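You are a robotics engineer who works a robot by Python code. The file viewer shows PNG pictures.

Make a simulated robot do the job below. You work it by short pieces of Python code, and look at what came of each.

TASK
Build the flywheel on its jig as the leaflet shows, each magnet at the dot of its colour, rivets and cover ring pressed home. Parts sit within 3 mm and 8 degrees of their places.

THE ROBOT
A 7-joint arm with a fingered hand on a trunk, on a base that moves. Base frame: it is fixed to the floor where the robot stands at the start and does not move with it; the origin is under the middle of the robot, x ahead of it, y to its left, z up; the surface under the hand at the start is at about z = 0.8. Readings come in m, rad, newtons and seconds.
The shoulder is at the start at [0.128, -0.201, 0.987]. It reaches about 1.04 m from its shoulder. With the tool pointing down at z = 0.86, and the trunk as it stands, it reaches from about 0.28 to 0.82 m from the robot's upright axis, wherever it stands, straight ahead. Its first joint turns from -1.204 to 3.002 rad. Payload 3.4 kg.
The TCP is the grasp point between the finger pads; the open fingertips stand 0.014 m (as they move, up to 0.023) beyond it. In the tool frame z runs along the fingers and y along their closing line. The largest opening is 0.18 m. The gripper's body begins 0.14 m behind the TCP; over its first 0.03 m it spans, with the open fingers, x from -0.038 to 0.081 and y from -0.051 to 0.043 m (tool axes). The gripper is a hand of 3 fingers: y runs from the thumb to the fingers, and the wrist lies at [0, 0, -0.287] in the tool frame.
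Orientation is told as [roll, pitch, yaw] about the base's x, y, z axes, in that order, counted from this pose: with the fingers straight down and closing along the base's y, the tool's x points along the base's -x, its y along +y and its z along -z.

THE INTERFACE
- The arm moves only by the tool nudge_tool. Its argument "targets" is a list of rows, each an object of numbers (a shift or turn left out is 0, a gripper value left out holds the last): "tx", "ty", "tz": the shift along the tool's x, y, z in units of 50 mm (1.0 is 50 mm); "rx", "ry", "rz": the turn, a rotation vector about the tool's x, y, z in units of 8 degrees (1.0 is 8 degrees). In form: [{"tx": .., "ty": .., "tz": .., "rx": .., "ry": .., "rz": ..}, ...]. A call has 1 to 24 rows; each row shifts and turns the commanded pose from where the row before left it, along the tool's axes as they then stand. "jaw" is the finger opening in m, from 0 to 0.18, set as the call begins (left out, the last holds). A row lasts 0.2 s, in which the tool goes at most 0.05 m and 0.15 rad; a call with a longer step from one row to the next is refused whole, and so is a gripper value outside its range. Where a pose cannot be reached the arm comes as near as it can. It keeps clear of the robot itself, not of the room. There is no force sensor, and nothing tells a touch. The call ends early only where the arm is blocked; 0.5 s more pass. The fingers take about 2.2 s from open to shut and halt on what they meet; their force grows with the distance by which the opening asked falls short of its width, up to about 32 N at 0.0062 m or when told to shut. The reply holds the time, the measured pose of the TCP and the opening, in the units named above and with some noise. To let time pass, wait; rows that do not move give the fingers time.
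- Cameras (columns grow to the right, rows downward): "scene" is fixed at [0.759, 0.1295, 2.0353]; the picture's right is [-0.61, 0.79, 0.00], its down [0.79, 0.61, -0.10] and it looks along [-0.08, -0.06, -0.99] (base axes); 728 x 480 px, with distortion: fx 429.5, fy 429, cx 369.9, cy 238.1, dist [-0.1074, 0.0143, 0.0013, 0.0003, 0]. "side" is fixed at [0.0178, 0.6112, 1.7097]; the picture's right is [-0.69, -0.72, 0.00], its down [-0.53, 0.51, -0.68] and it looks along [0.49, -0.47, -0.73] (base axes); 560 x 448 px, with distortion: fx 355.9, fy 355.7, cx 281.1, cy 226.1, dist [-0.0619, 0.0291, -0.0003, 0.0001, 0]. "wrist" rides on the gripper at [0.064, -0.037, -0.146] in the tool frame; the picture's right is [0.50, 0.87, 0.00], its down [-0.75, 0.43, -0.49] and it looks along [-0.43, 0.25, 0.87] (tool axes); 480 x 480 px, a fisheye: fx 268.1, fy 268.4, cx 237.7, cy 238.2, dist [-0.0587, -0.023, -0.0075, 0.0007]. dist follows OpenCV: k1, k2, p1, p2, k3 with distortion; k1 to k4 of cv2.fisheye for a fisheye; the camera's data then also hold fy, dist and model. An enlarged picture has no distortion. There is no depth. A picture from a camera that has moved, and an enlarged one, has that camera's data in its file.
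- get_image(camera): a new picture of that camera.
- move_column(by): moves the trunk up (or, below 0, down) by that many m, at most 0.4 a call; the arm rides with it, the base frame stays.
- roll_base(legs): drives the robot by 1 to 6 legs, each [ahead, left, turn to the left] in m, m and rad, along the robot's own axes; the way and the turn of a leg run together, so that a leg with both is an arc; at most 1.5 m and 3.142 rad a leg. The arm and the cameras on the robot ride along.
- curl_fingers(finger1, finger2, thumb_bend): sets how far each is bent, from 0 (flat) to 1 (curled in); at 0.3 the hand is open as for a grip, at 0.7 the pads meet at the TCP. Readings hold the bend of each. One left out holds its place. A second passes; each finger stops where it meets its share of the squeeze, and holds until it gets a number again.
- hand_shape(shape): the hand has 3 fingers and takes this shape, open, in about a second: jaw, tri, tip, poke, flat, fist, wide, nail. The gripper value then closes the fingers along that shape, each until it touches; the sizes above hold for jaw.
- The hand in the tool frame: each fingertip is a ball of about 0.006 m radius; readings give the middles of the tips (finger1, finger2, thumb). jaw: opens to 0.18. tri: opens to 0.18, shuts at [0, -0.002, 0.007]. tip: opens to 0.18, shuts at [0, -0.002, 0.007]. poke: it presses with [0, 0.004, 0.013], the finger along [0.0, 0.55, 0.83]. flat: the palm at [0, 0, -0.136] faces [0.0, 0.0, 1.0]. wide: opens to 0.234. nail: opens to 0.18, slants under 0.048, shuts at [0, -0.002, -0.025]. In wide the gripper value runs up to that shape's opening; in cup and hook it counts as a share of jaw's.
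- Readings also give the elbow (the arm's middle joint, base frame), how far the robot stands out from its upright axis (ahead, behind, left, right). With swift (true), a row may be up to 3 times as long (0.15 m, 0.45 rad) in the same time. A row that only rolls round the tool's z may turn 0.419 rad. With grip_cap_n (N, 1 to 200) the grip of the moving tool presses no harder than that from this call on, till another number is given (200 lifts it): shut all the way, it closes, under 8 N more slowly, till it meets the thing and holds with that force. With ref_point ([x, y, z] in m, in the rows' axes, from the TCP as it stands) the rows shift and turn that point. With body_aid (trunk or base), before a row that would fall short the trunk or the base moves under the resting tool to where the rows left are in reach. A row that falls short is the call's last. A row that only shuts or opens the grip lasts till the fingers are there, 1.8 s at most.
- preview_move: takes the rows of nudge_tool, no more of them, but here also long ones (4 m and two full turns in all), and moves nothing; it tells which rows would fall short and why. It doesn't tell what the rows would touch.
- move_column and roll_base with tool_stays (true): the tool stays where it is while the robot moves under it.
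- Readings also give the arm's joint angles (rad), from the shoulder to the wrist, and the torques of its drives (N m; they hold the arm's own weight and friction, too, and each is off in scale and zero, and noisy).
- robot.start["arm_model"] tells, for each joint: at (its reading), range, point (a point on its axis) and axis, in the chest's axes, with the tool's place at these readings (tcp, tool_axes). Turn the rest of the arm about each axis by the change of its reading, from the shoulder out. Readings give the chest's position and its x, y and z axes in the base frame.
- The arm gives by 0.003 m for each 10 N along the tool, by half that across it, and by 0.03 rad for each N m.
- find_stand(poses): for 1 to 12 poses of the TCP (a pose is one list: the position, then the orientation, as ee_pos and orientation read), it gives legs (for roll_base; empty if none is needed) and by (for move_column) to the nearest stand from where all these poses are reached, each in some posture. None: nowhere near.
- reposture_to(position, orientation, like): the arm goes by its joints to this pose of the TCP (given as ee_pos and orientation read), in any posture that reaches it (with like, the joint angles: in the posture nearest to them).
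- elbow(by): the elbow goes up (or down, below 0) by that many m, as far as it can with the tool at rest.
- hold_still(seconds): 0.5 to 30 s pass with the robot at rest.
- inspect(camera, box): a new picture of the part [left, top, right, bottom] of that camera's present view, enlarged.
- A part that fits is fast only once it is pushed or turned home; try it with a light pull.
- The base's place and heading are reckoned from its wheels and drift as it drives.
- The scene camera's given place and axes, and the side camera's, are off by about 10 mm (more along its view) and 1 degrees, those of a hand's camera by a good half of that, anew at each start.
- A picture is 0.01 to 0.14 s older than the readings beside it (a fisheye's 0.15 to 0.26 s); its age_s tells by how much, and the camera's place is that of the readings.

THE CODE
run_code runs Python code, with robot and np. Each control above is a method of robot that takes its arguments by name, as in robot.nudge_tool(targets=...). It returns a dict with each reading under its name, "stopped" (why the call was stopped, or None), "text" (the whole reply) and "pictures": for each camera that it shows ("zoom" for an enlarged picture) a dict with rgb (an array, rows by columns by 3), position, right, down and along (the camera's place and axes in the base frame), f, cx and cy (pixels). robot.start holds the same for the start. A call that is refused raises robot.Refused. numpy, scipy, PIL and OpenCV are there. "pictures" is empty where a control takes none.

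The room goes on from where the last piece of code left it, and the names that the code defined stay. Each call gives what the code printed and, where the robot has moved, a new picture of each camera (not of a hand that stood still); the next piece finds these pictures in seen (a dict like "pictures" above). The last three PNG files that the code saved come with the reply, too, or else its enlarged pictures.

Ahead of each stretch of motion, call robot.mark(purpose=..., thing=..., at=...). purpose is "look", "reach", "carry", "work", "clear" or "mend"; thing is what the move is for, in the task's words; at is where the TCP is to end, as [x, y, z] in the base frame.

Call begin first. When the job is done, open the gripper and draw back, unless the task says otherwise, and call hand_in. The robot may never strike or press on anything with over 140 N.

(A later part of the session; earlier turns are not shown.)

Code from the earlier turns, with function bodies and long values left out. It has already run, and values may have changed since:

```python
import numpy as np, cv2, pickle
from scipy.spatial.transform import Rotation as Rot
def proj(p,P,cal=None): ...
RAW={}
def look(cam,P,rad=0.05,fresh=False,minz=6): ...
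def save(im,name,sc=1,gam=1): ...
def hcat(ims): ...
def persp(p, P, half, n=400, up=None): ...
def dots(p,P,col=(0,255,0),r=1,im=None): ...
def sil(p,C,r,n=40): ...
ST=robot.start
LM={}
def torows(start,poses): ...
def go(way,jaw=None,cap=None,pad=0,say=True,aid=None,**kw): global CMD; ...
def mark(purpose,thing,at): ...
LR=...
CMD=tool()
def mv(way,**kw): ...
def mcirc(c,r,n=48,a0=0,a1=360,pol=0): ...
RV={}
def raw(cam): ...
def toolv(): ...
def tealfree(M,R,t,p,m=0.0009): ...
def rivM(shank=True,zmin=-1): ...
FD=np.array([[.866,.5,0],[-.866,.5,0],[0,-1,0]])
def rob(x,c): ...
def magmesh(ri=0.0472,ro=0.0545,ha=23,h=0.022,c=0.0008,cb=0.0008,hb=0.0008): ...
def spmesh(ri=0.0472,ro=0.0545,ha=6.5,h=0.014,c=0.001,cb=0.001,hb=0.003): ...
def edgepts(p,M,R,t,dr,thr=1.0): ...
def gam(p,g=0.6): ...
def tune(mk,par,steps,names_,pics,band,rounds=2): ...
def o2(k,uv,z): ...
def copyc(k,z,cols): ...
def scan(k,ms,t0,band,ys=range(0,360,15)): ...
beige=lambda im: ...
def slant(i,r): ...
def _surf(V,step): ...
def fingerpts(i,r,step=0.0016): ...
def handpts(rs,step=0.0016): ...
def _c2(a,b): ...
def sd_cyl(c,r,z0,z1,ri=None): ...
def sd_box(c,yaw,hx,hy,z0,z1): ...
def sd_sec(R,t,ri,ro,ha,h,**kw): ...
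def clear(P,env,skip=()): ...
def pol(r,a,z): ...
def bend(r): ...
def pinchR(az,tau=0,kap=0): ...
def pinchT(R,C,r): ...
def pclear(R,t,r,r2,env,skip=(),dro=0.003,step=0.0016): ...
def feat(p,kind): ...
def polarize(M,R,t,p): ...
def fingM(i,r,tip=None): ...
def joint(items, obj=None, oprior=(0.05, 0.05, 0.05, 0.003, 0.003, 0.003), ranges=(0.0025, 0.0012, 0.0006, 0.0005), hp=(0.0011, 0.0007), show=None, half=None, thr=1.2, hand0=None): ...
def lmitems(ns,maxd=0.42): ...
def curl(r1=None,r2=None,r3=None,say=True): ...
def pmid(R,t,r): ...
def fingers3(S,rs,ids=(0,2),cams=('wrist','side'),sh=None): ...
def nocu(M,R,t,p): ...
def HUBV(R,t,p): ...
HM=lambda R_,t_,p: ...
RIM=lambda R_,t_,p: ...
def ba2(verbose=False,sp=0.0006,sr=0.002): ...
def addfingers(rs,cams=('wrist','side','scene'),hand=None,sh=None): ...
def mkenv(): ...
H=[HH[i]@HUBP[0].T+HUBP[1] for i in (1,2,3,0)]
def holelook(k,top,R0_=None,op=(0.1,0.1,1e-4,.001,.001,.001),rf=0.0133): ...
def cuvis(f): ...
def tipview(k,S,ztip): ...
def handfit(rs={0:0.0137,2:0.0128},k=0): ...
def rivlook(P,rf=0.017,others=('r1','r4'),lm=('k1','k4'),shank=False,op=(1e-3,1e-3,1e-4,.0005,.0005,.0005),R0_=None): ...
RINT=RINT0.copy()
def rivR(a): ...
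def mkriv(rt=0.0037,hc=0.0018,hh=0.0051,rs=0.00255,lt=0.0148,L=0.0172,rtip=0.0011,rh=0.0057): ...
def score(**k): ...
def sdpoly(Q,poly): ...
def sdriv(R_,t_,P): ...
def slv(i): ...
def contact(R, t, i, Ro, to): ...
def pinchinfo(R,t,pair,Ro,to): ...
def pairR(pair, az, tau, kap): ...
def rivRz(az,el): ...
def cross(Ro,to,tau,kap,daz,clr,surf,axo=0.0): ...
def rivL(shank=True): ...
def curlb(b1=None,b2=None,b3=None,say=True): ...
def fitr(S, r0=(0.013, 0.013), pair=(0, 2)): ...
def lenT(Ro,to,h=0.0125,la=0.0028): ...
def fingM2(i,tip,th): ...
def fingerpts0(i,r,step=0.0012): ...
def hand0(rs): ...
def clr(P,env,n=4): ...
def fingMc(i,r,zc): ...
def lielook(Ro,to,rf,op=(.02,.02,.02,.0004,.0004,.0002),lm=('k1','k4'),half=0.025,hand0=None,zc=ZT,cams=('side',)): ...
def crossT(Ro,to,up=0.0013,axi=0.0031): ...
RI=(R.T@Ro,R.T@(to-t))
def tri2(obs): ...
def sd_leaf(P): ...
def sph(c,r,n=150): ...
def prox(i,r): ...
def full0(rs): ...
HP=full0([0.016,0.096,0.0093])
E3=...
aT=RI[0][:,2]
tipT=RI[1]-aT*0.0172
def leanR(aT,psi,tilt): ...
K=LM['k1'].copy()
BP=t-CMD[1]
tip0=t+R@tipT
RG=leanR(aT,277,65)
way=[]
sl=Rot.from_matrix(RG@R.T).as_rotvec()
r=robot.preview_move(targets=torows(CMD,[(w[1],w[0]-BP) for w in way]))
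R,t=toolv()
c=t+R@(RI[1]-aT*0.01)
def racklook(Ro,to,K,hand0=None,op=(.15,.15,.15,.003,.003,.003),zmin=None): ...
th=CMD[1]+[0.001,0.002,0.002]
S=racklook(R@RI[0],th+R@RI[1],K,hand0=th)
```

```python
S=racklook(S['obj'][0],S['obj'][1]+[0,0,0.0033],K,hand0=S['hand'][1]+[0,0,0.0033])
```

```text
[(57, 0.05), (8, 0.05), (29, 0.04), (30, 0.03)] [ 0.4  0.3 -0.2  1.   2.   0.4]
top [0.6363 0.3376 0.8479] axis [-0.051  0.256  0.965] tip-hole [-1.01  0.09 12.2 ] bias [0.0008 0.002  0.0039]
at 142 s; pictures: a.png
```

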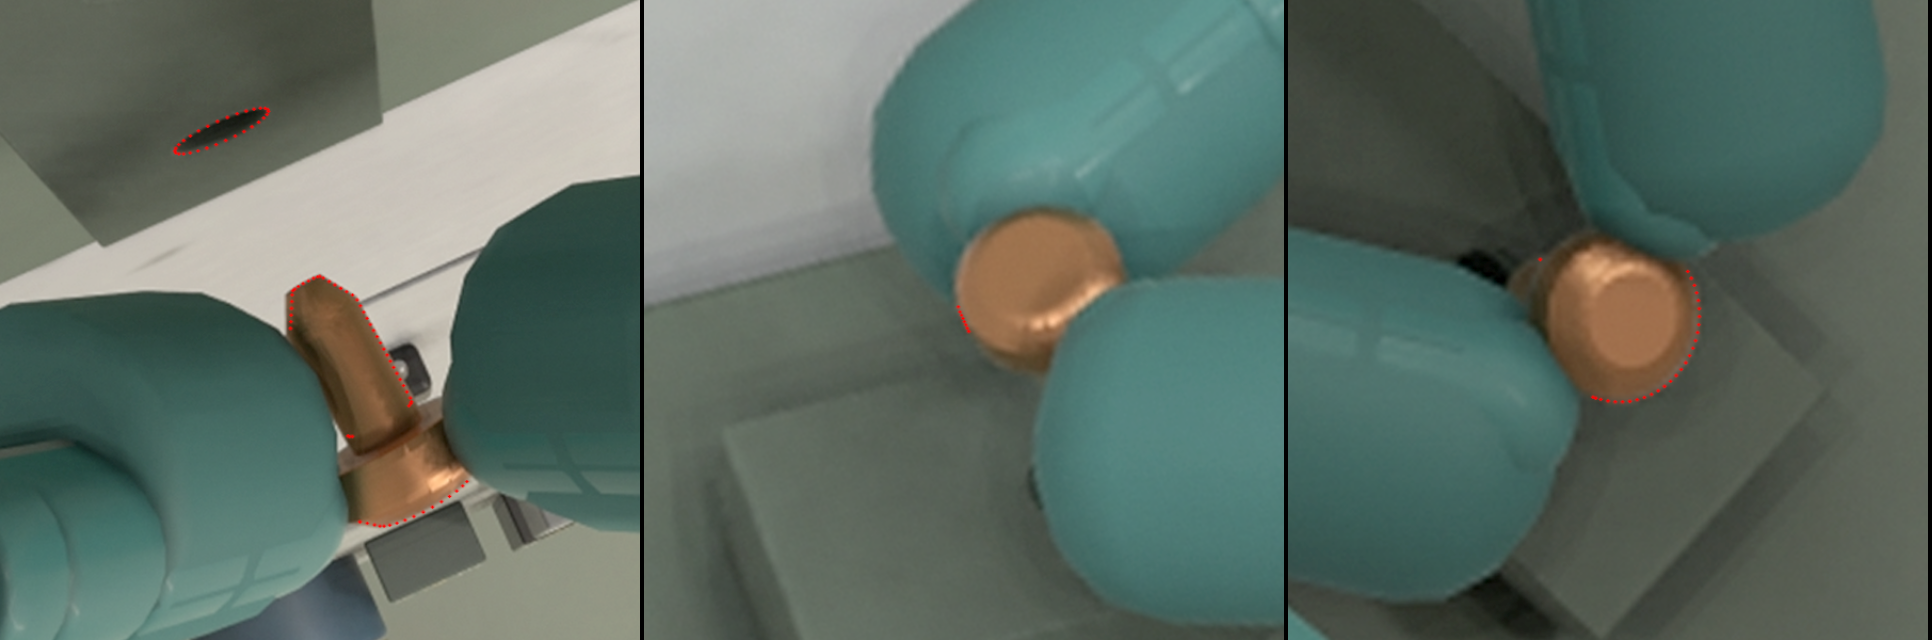

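```python
Ro,to=S['obj']; th=S['hand'][1]; d=np.array([0.0013,-0.0010,-0.0168])
go([(CMD[1]+[0.0011,-0.0002,-0.011],CMD[0],0.25),(CMD[1]+d,CMD[0],0.12)],rnd=0.002,pad=3)
print(ST['joint torques'])
raw('wrist'); c=K+[0,0,0.006]
save(hcat([persp(look(k,c,0.03),c,0.022,650,up=[0,0,1] if k!='scene' else None) for k in ('wrist','side','scene')]),'b.png',gam=0.75)
```

```text
t=143.3 pos [0.6428 0.3302 0.8359] yaw 40.63 | err mm [-0.   2.3  3.9] mrad [-0.4 -2.6 -0.3] w 0.0051 stop None
   q [1.169, 0.38, -1.351, 1.41, -1.063, 0.761, 1.363] tips [[15.2, 4.7, 8.2], [-82.7, 47.8, 8.0], [-0.4, -7.2, 6.0]] bend [0.66, 0.3, 0.68]
[22.35, -1.56, 7.98, 4.53, 0.52, 0.28, 0.02]
at 143 s; pictures: scene, wrist, side, b.png
```

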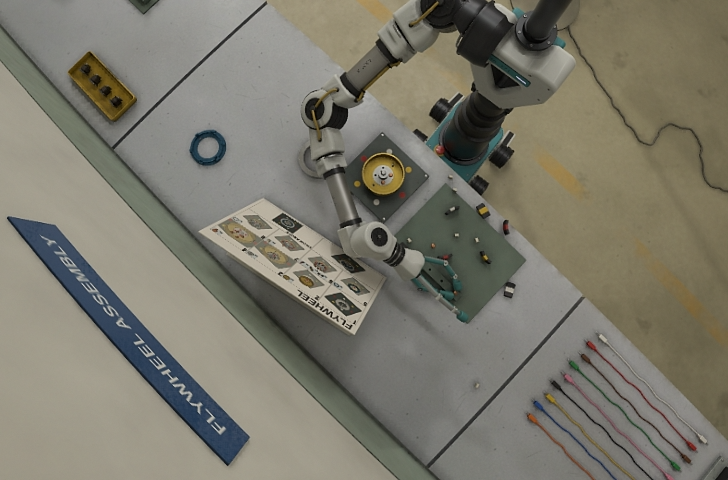

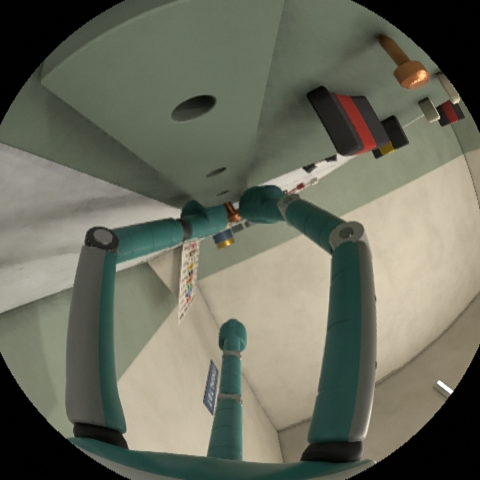

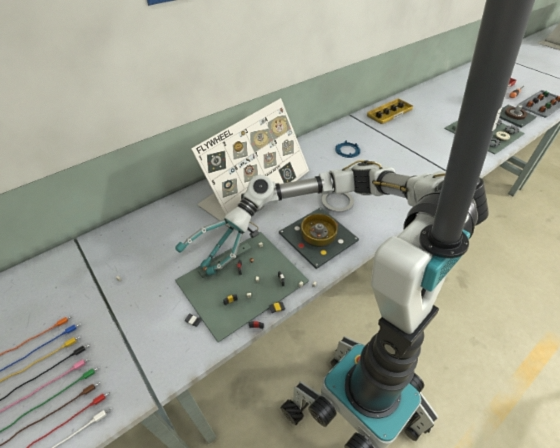

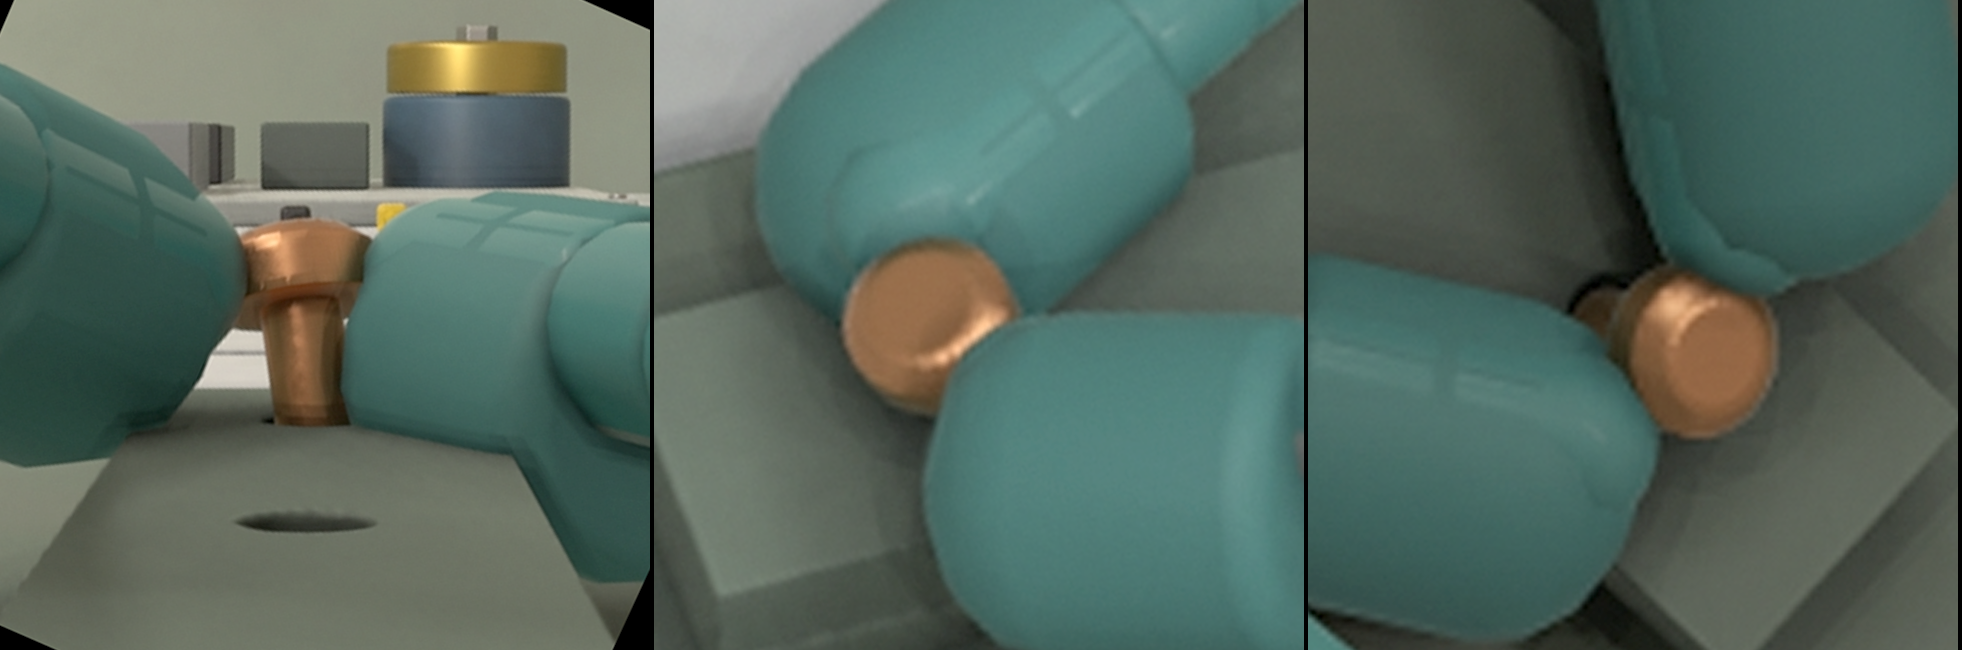

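```python
curlb(0.645,None,0.674)
raw('wrist'); c=K+[0,0,0.006]
save(hcat([persp(look(k,c,0.03),c,0.022,650,up=[0,0,1] if k!='scene' else None) for k in ('wrist','side','scene')]),'b.png',gam=0.75)
```

```text
t=144.4 pos [0.6415 0.3294 0.8382] yaw 40.52 | err mm [-1.3  1.5  6.2] mrad [-0.4 -2.6 -2.3] w 0.0087 stop None
   q [1.171, 0.38, -1.351, 1.41, -1.063, 0.761, 1.365] tips [[18.3, 5.4, 7.7], [-82.7, 47.8, 8.0], [0.1, -10.1, 6.8]] bend [0.64, 0.3, 0.68]
at 144 s; pictures: scene, wrist, side, b.png
```

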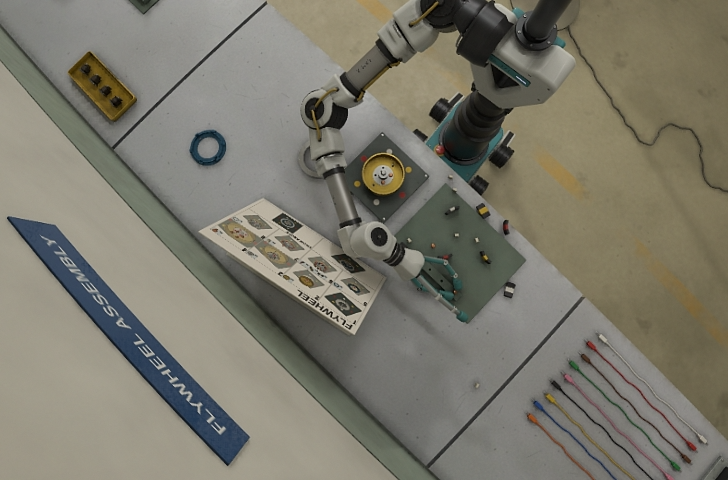

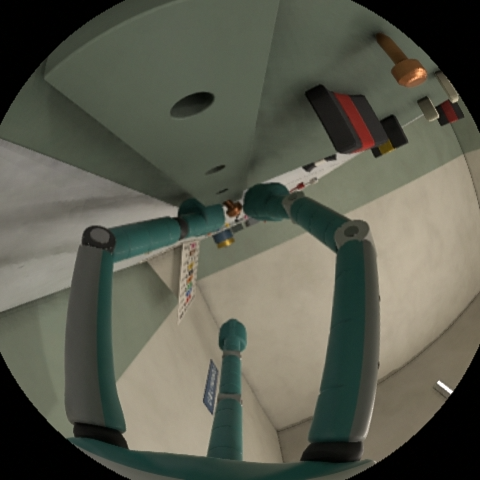

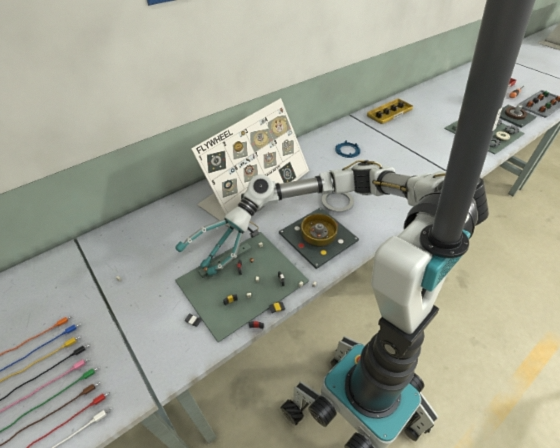

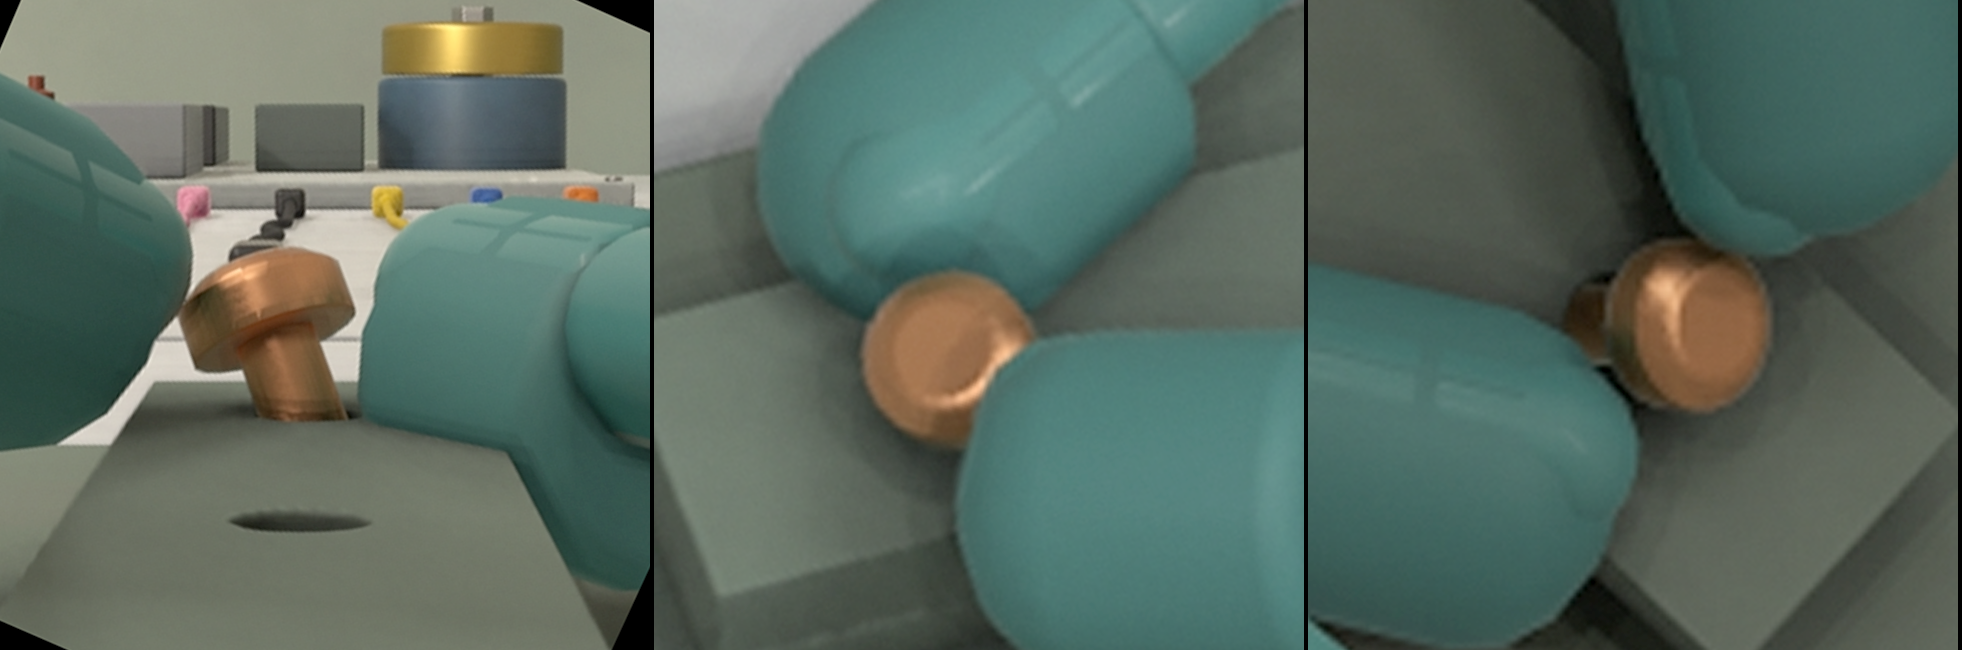

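```python
raw('wrist'); R,t=toolv(); a=np.array([-0.30,0.30,0.9]); a/=np.linalg.norm(a)
S=racklook(rivR(a),K+[0.0012,-0.0012,-0.005]+a*0.0172,K,hand0=CMD[1]+[0.0008,0.002,0.0055],zmin=K[2]+0.001)
Ro,to=S['obj']; print('lean az',np.degrees(np.arctan2(Ro[1,2],Ro[0,2])),'tilt',np.degrees(np.arccos(Ro[2,2])))
```

```text
[(59, 0.04), (21, 0.02), (46, 0.07), (24, 0.06)] [ 1.4  0.4 -0.3  1.4  1.7 -0. ]
top [0.6349 0.3378 0.8285] axis [-0.292  0.444  0.847] tip-hole [ 1.7  -2.89 -5.16] bias [0.0009 0.0026 0.0052]
lean az 123.33143226477884 tilt 32.1392942754428
at 144 s; pictures: a.png
```

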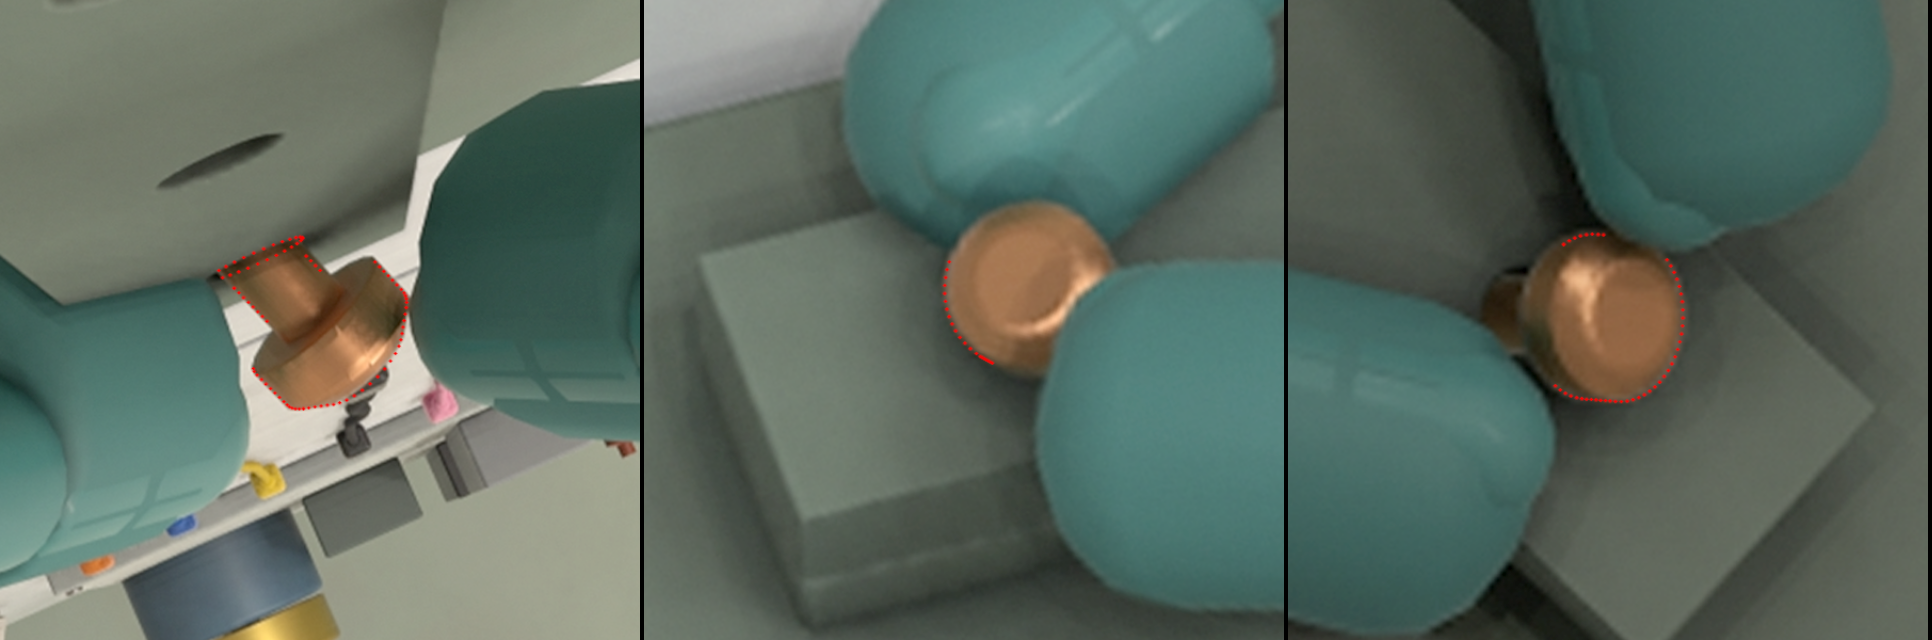

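```python
R,t=S['hand']; BP=np.array([0.0009,0.0024,0.0032])
RG=pinchR(213,2); TG=pinchT(RG,K+[0,0,0.0075],0.0134)
mark('mend','rivet',TG)
sl=Rot.from_matrix(RG@R.T).as_rotvec(); pm=pmid(R,t,0.0134); way=[]
for s_,p_,sp in ((0.0,pm+[0,-0.004,0.006],0.4),(0.05,pm+[0,-0.006,0.018],0.8),(0.5,K+[0,-0.004,0.034],1),(0.95,K+[0,0,0.032],1),(1.0,K+[0,0,0.0215],0.5)):
    Rk=Rot.from_rotvec(sl*s_).as_matrix()@R; way.append((pinchT(Rk,p_,0.0134),Rk,sp)); print(clr(full0([0.019,0.096,0.011])@Rk.T+way[-1][0],{**E3,'riv':lambda P:sdriv(Ro,to,P)[0]},3))
mv(way,rnd=0.004)
curlb(0.645,None,0.645)
raw('wrist'); c=K+[0,0,0.006]
save(hcat([persp(look(k,c,0.03),c,0.022,650,up=[0,0,1] if k=='side' else None) for k in ('wrist','side')]),'b.png',gam=0.75)
```

```text
[(4.2, 'riv'), (6.7, 'rack'), (12.5, 's5')]
[(12.2, 'riv'), (18.8, 'rack'), (27.2, 's5')]
[(17.5, 'riv'), (25.5, 'rack'), (38.6, 'mat')]
[(16.7, 'riv'), (25.7, 'rack'), (38.8, 'mat')]
[(8.2, 'riv'), (15.4, 'rack'), (28.5, 'mat')]
t=147.3 pos [0.6421 0.3358 0.8495] yaw 3.17 | err mm [-0.6  1.6  4.9] mrad [ 1.8 -4.7  3. ] w 0.0137 stop None
   q [1.89, -0.204, -1.841, 1.023, -1.283, 1.375, 2.7] tips [[16.9, 9.9, 7.5], [-82.7, 47.8, 8.0], [0.3, -13.3, 8.2]] bend [0.64, 0.3, 0.67]
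t=148.2 pos [0.6422 0.3358 0.8493] yaw 3.17 | err mm [-0.5  1.6  4.7] mrad [ 1.8 -4.7  3. ] w 0.0191 stop None
   q [1.89, -0.204, -1.841, 1.025, -1.285, 1.375, 2.7] tips [[16.9, 9.9, 7.5], [-82.7, 47.8, 8.0], [0.8, -19.8, 8.1]] bend [0.64, 0.3, 0.65]
at 148 s; pictures: scene, wrist, side, b.png
```

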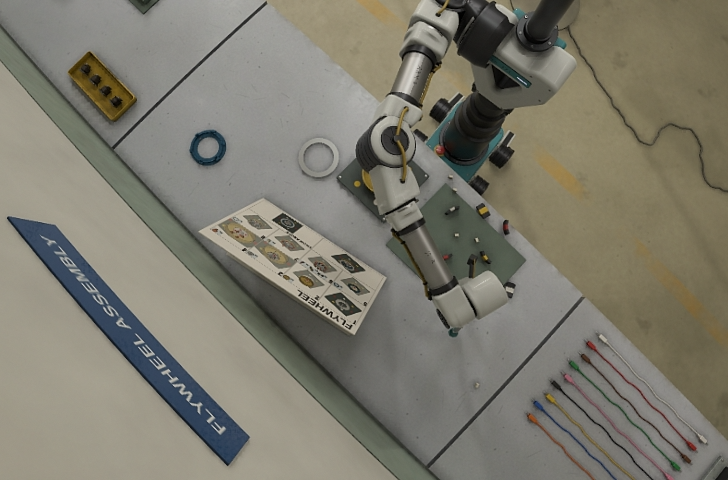

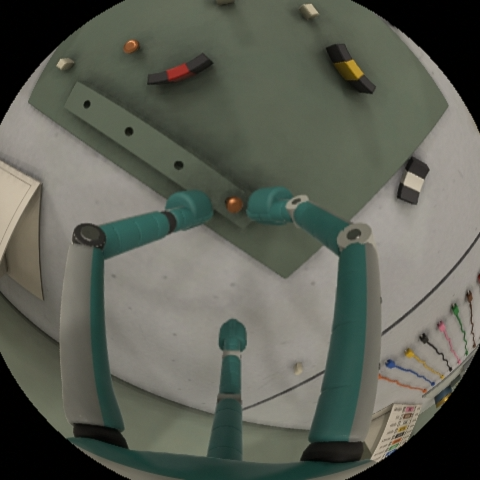

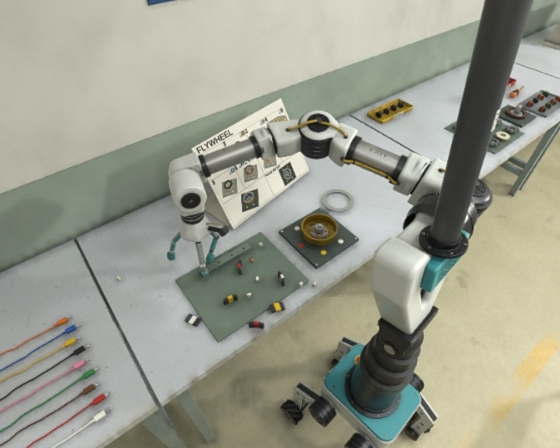

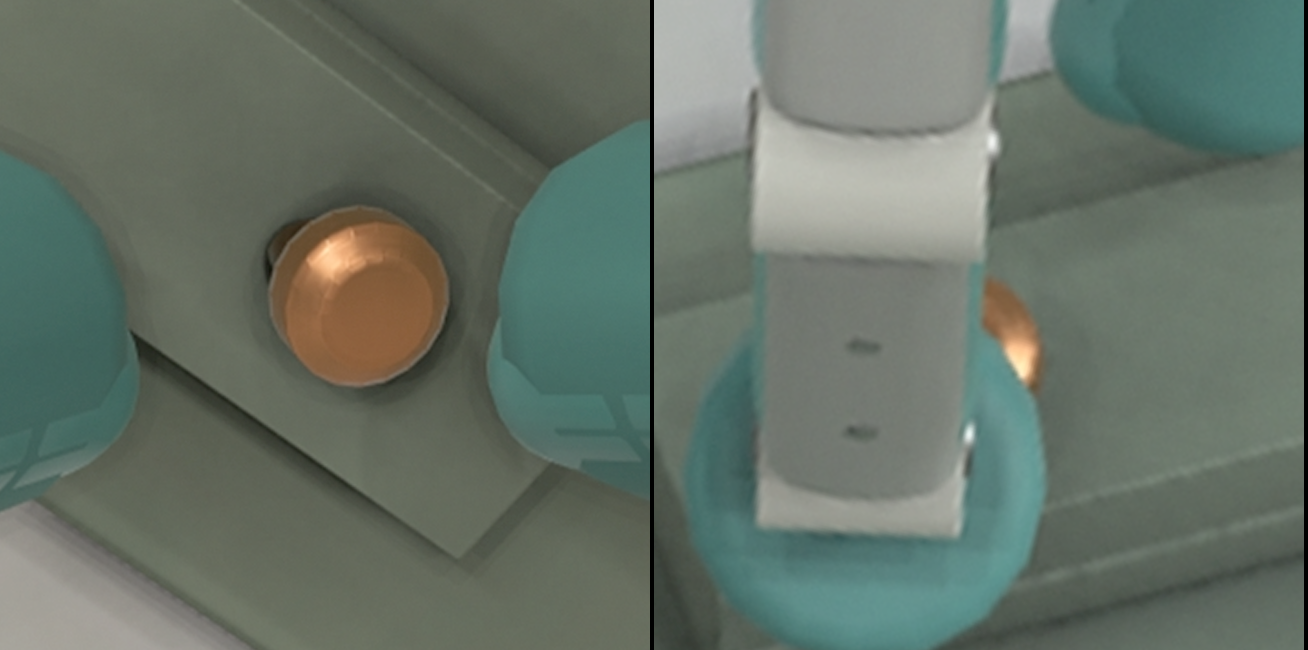

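```python
def upright(Ro,to,rf,op,hand0,lm=('k4',),others=('r1',),zc=0.8191,cams=('side',),half=0.022,shank=True):
    raw('wrist'); R,t=toolv(); sh=[]; c=to-Ro[:,2]*0.004
    M0=lambda R,t,p:(lambda M_:M_[((M_[:,:3]@R.T+t)[:,2]>zc+0.001)&(shank|(M_[:,2]>-0.0056))])(rivL()(R,t,p))
    items=[(feat(look('wrist',c,0.025),'cu'),cuvis(M0),'obj')]
    for cam in cams:
        pd=look(cam,(t+c)/2,0.05); pdt=feat(pd,'teal'); items+=[(feat(pd,'cu'),cuvis(M0),'obj')]+[(pdt,fingMc(i,r_,zc),'hand',0.0004) for i,r_ in zip((0,2),rf)]
    items+=[(feat(look('wrist',RV[k+'f'],0.014),'cu'),cuvis(rivM(True)),(np.eye(3),RV[k+'f']),0.0002) for k in others if np.hypot(*(proj(RAW['wrist'],RV[k+'f'])-238))<225]
    S=joint(items+lmitems(lm),(Ro,to),oprior=op,show=sh,hp=(0.002,0.0008),half=half,ranges=(0.003,0.002,0.001,0.0005),hand0=hand0)
    R,t=S['hand']; R_,t_=S['obj']; print(S['fit'],np.round(S['dh']*1000,1))
    print('top',t_,'lean az %.0f tilt %.1f'%(np.degrees(np.arctan2(R_[1,2],R_[0,2])),np.degrees(np.arccos(R_[2,2]))),'top - pinch mid',np.round((t_-pmid(R,t,0.0134))*1000,2),'bias',t-CMD[1])
    save(hcat([cv2.resize(s,(640,640)) for s in sh[:1+len(cams)]]),'a.png',gam=0.8); return S
LM['k2']=np.array([0.6289,0.2433,0.8191]); LM['k3']=np.array([0.6335,0.2882,0.8191]); LR['k2']=LR['k3']=0.00355
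rr=fitr(S,(0.0198,0.0198)); print(rr)
a=np.array([-0.17,0.26,0.95]); a/=np.linalg.norm(a)
S=upright(rivR(a),K+[-0.0020,0.0030,0.009],(rr[0][0]/1000,rr[1][0]/1000),(.15,.15,.01,.002,.002,.0007),CMD[1]+BP,lm=('k2','k3','k4'))
print((S['obj'][1]-K)*1000)
```

```text
[(np.float64(20.0), np.float64(-0.35)), (np.float64(19.26), np.float64(0.55))]
[(46, 0.09), (15, 0.02), (77, 0.15), (96, 0.31), (34, 0.1), (30, 0.1), (30, 0.09)] [ 3.1 -3.4  3.1  1.   1.8 -0.7]
top [0.6353 0.3367 0.8287] lean az 118 tilt 21.1 top - pinch mid [ -2.91   2.78 -12.3 ] bias [0.0012 0.0032 0.0037]
[-2.8467  3.6863  9.6058]
at 148 s; pictures: a.png
```

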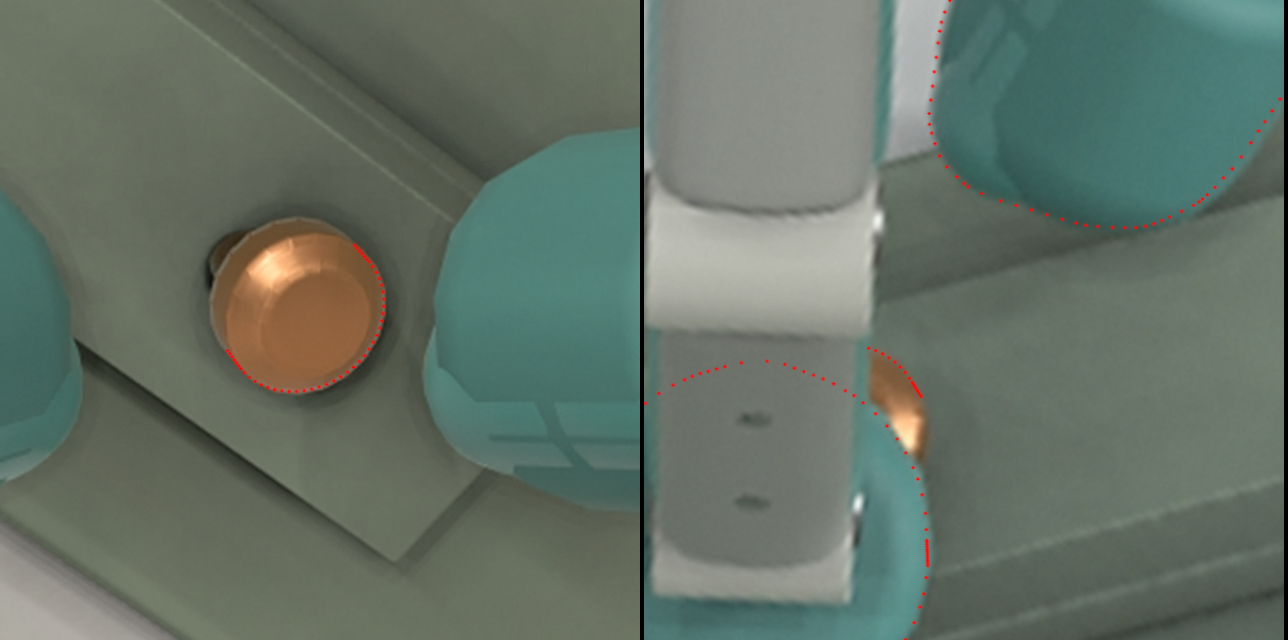

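```python
Ro,to=S['obj']
go([(CMD[1]+[0.0002,-0.0003,-0.0146],CMD[0],0.2)],pad=2)
curlb(0.679,None,0.679)
raw('wrist'); R,t=toolv(); c=pmid(R,t,0.0134)
pw=look('wrist',c,0.018); q=persp(pw,c,0.017,800); im=q['rgb'].copy()
for i,r_ in ((0,0.0134),(2,0.0134)): im=dots(q,sil(q,t+R@(FD[i]*r_+[0,0,0.007]),0.006),(255,0,0),im=im)
save(hcat([im,persp(look('side',c,0.035),c+[0,0,0.003],0.022,800,up=[0,0,1])]),'a.png',gam=0.7); print(ST['joint torques'])
```

```text
t=149.7 pos [0.6441 0.3361 0.8342] yaw 3.17 | err mm [1.2 2.2 4.2] mrad [ 1.8 -4.7  3. ] w 0.0207 stop None
   q [1.869, -0.208, -1.855, 1.021, -1.295, 1.356, 2.702] tips [[17.1, 9.5, 6.4], [-82.7, 47.8, 8.0], [-0.7, -20.0, 7.0]] bend [0.64, 0.3, 0.63]
t=151.2 pos [0.6441 0.3358 0.8347] yaw 3.17 | err mm [1.2 1.9 4.7] mrad [ 1.8 -4.7  3. ] w 0.0088 stop None
   q [1.869, -0.208, -1.855, 1.023, -1.297, 1.356, 2.702] tips [[13.5, 6.4, 7.4], [-82.7, 47.8, 8.0], [0.2, -12.7, 7.0]] bend [0.66, 0.3, 0.67]
[24.16, 1.33, 8.54, -2.01, 0.87, 0.09, 0.06]
at 151 s; pictures: scene, wrist, side, a.png
```

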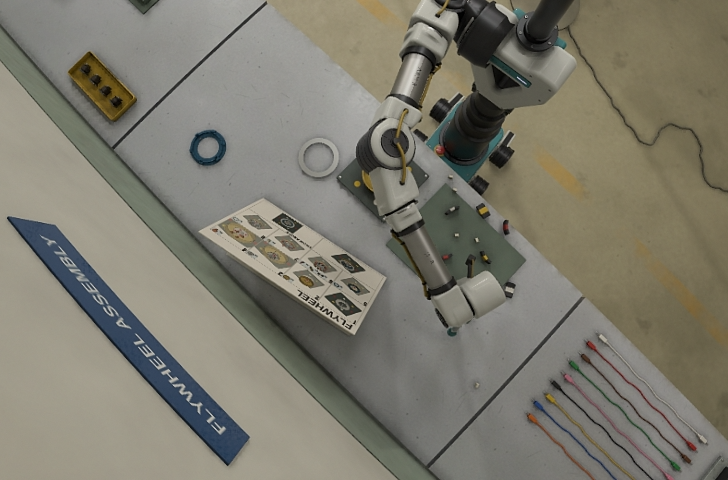

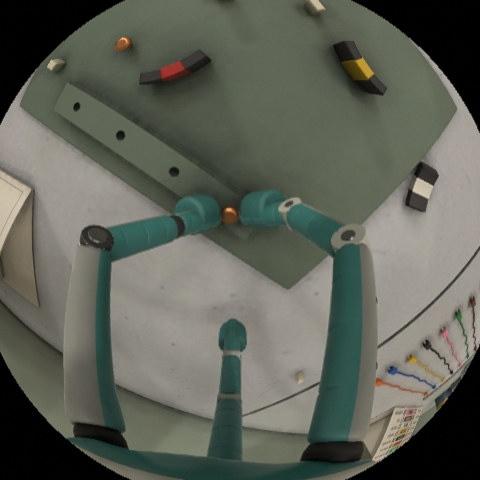

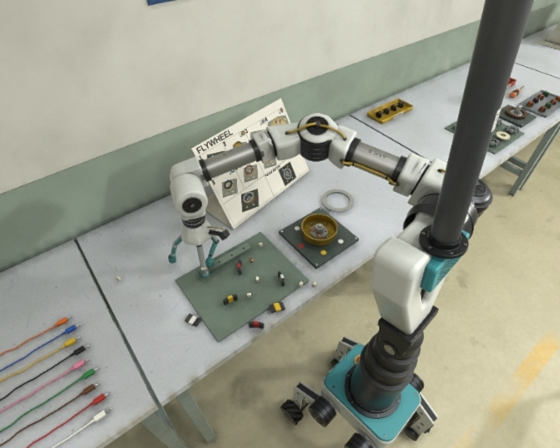

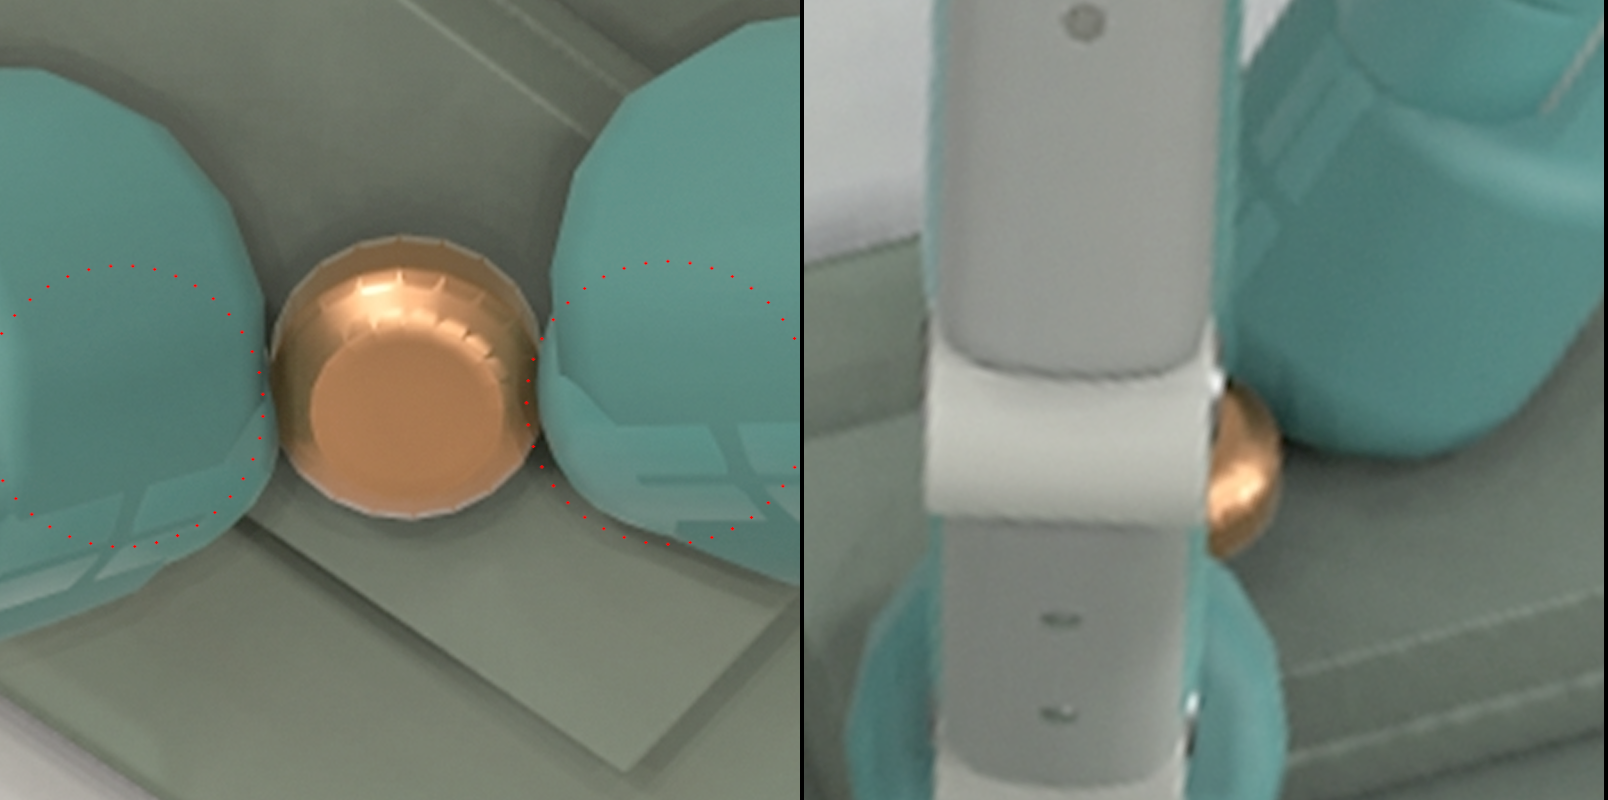

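```python
rr=fitr(S,(0.0142,0.0128)); print(rr)
S=upright(np.eye(3),K+[0,0.0005,0.0099],(rr[0][0]/1000,rr[1][0]/1000),(.08,.08,.01,.001,.001,.0005),CMD[1]+[0.0016,0.003,0.0037],lm=('k2','k3','k4'))
print((S['obj'][1]-K)*1000)
```

```text
[(np.float64(14.18), np.float64(-0.63)), (np.float64(12.67), np.float64(0.2))]
[(23, 0.05), (6, 0.07), (22, 0.34), (68, 0.16), (36, 0.09), (30, 0.09), (30, 0.09), (30, 0.07)] [ 1.5 -1.   2.3  0.7  1.8 -1.5]
top [0.6386 0.3344 0.8288] lean az 42 tilt 13.1 top - pinch mid [-0.13  0.48  3.39] bias [0.0015 0.0035 0.0027]
[0.3817 1.3488 9.731 ]
at 151 s; pictures: a.png
```

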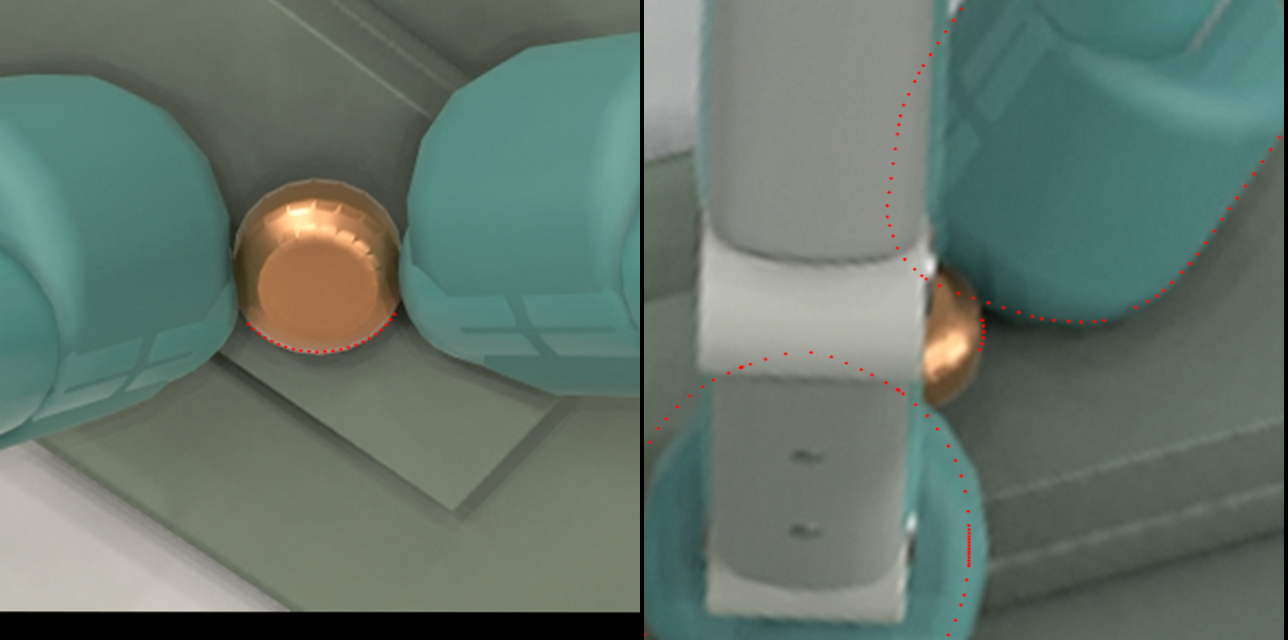

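```python
Rg=pinchR(289,2); mark('carry','rivet',H[3]+[0,0,0.010]-Rg@RINT)
go([(CMD[1]+[0,0,0.014],CMD[0],0.2)],pad=3)
raw('wrist'); R,t=toolv(); c=pmid(R,t,0.0134)
pw=look('wrist',c,0.018); q=persp(pw,c,0.017,800); im=q['rgb'].copy()
save(hcat([im,persp(look('side',c,0.035),c+[0,0,-0.003],0.022,800,up=[0,0,1])]),'a.png',gam=0.7)
```

```text
t=152.7 pos [0.6423 0.3356 0.8484] yaw 3.17 | err mm [-0.6  1.7  4.4] mrad [ 1.8 -4.7  3. ] w 0.0082 stop None
   q [1.89, -0.202, -1.841, 1.026, -1.286, 1.374, 2.702] tips [[12.9, 6.8, 8.1], [-82.7, 47.8, 8.0], [0.4, -11.8, 8.1]] bend [0.66, 0.3, 0.68]
at 153 s; pictures: scene, wrist, side, a.png
```

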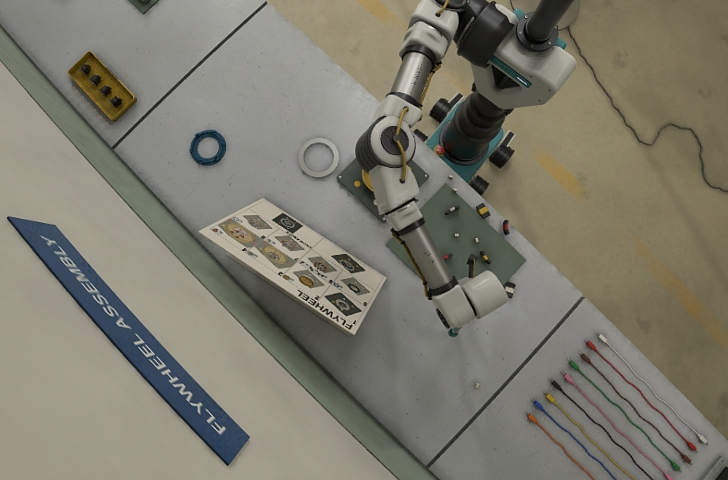

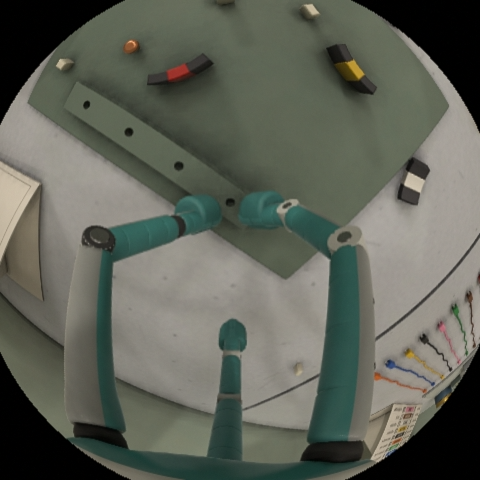

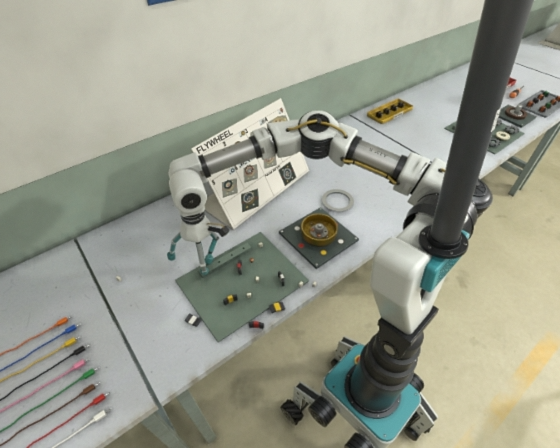

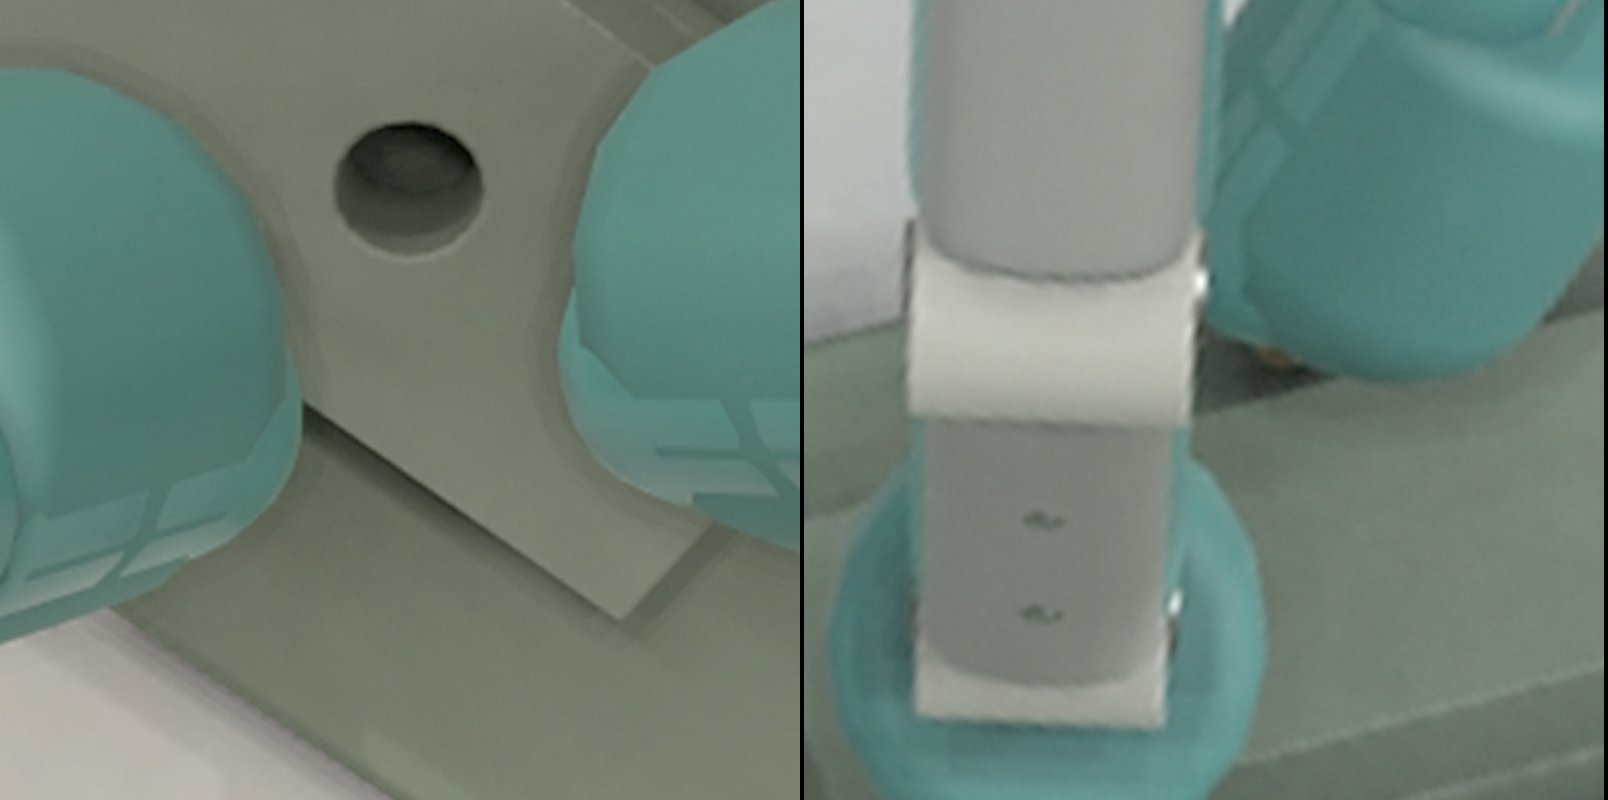

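```python
mark('mend','rivet',CMD[1]+BP+[0.02,-0.01,0.012])
go([(CMD[1]+[0.022,-0.012,0.014],CMD[0],0.7)],pad=3)
raw('wrist'); c=np.array([0.660,0.318,0.812])
save(hcat([persp(look(k,c,0.04),c,0.035,800,up=[0,0,1] if k=='side' else None) for k in ('wrist','side')]),'a.png',gam=0.7)
```

```text
t=154.1 pos [0.6653 0.3226 0.8623] yaw 3.23 | err mm [0.4 0.7 4.3] mrad [ 1.7 -3.7  4. ] w 0.008 stop None
   q [1.897, -0.185, -1.833, 0.981, -1.274, 1.4, 2.639] tips [[11.8, 7.4, 7.5], [-82.7, 47.8, 8.0], [0.2, -13.0, 8.6]] bend [0.67, 0.3, 0.67]
at 154 s; pictures: scene, wrist, side, a.png
```

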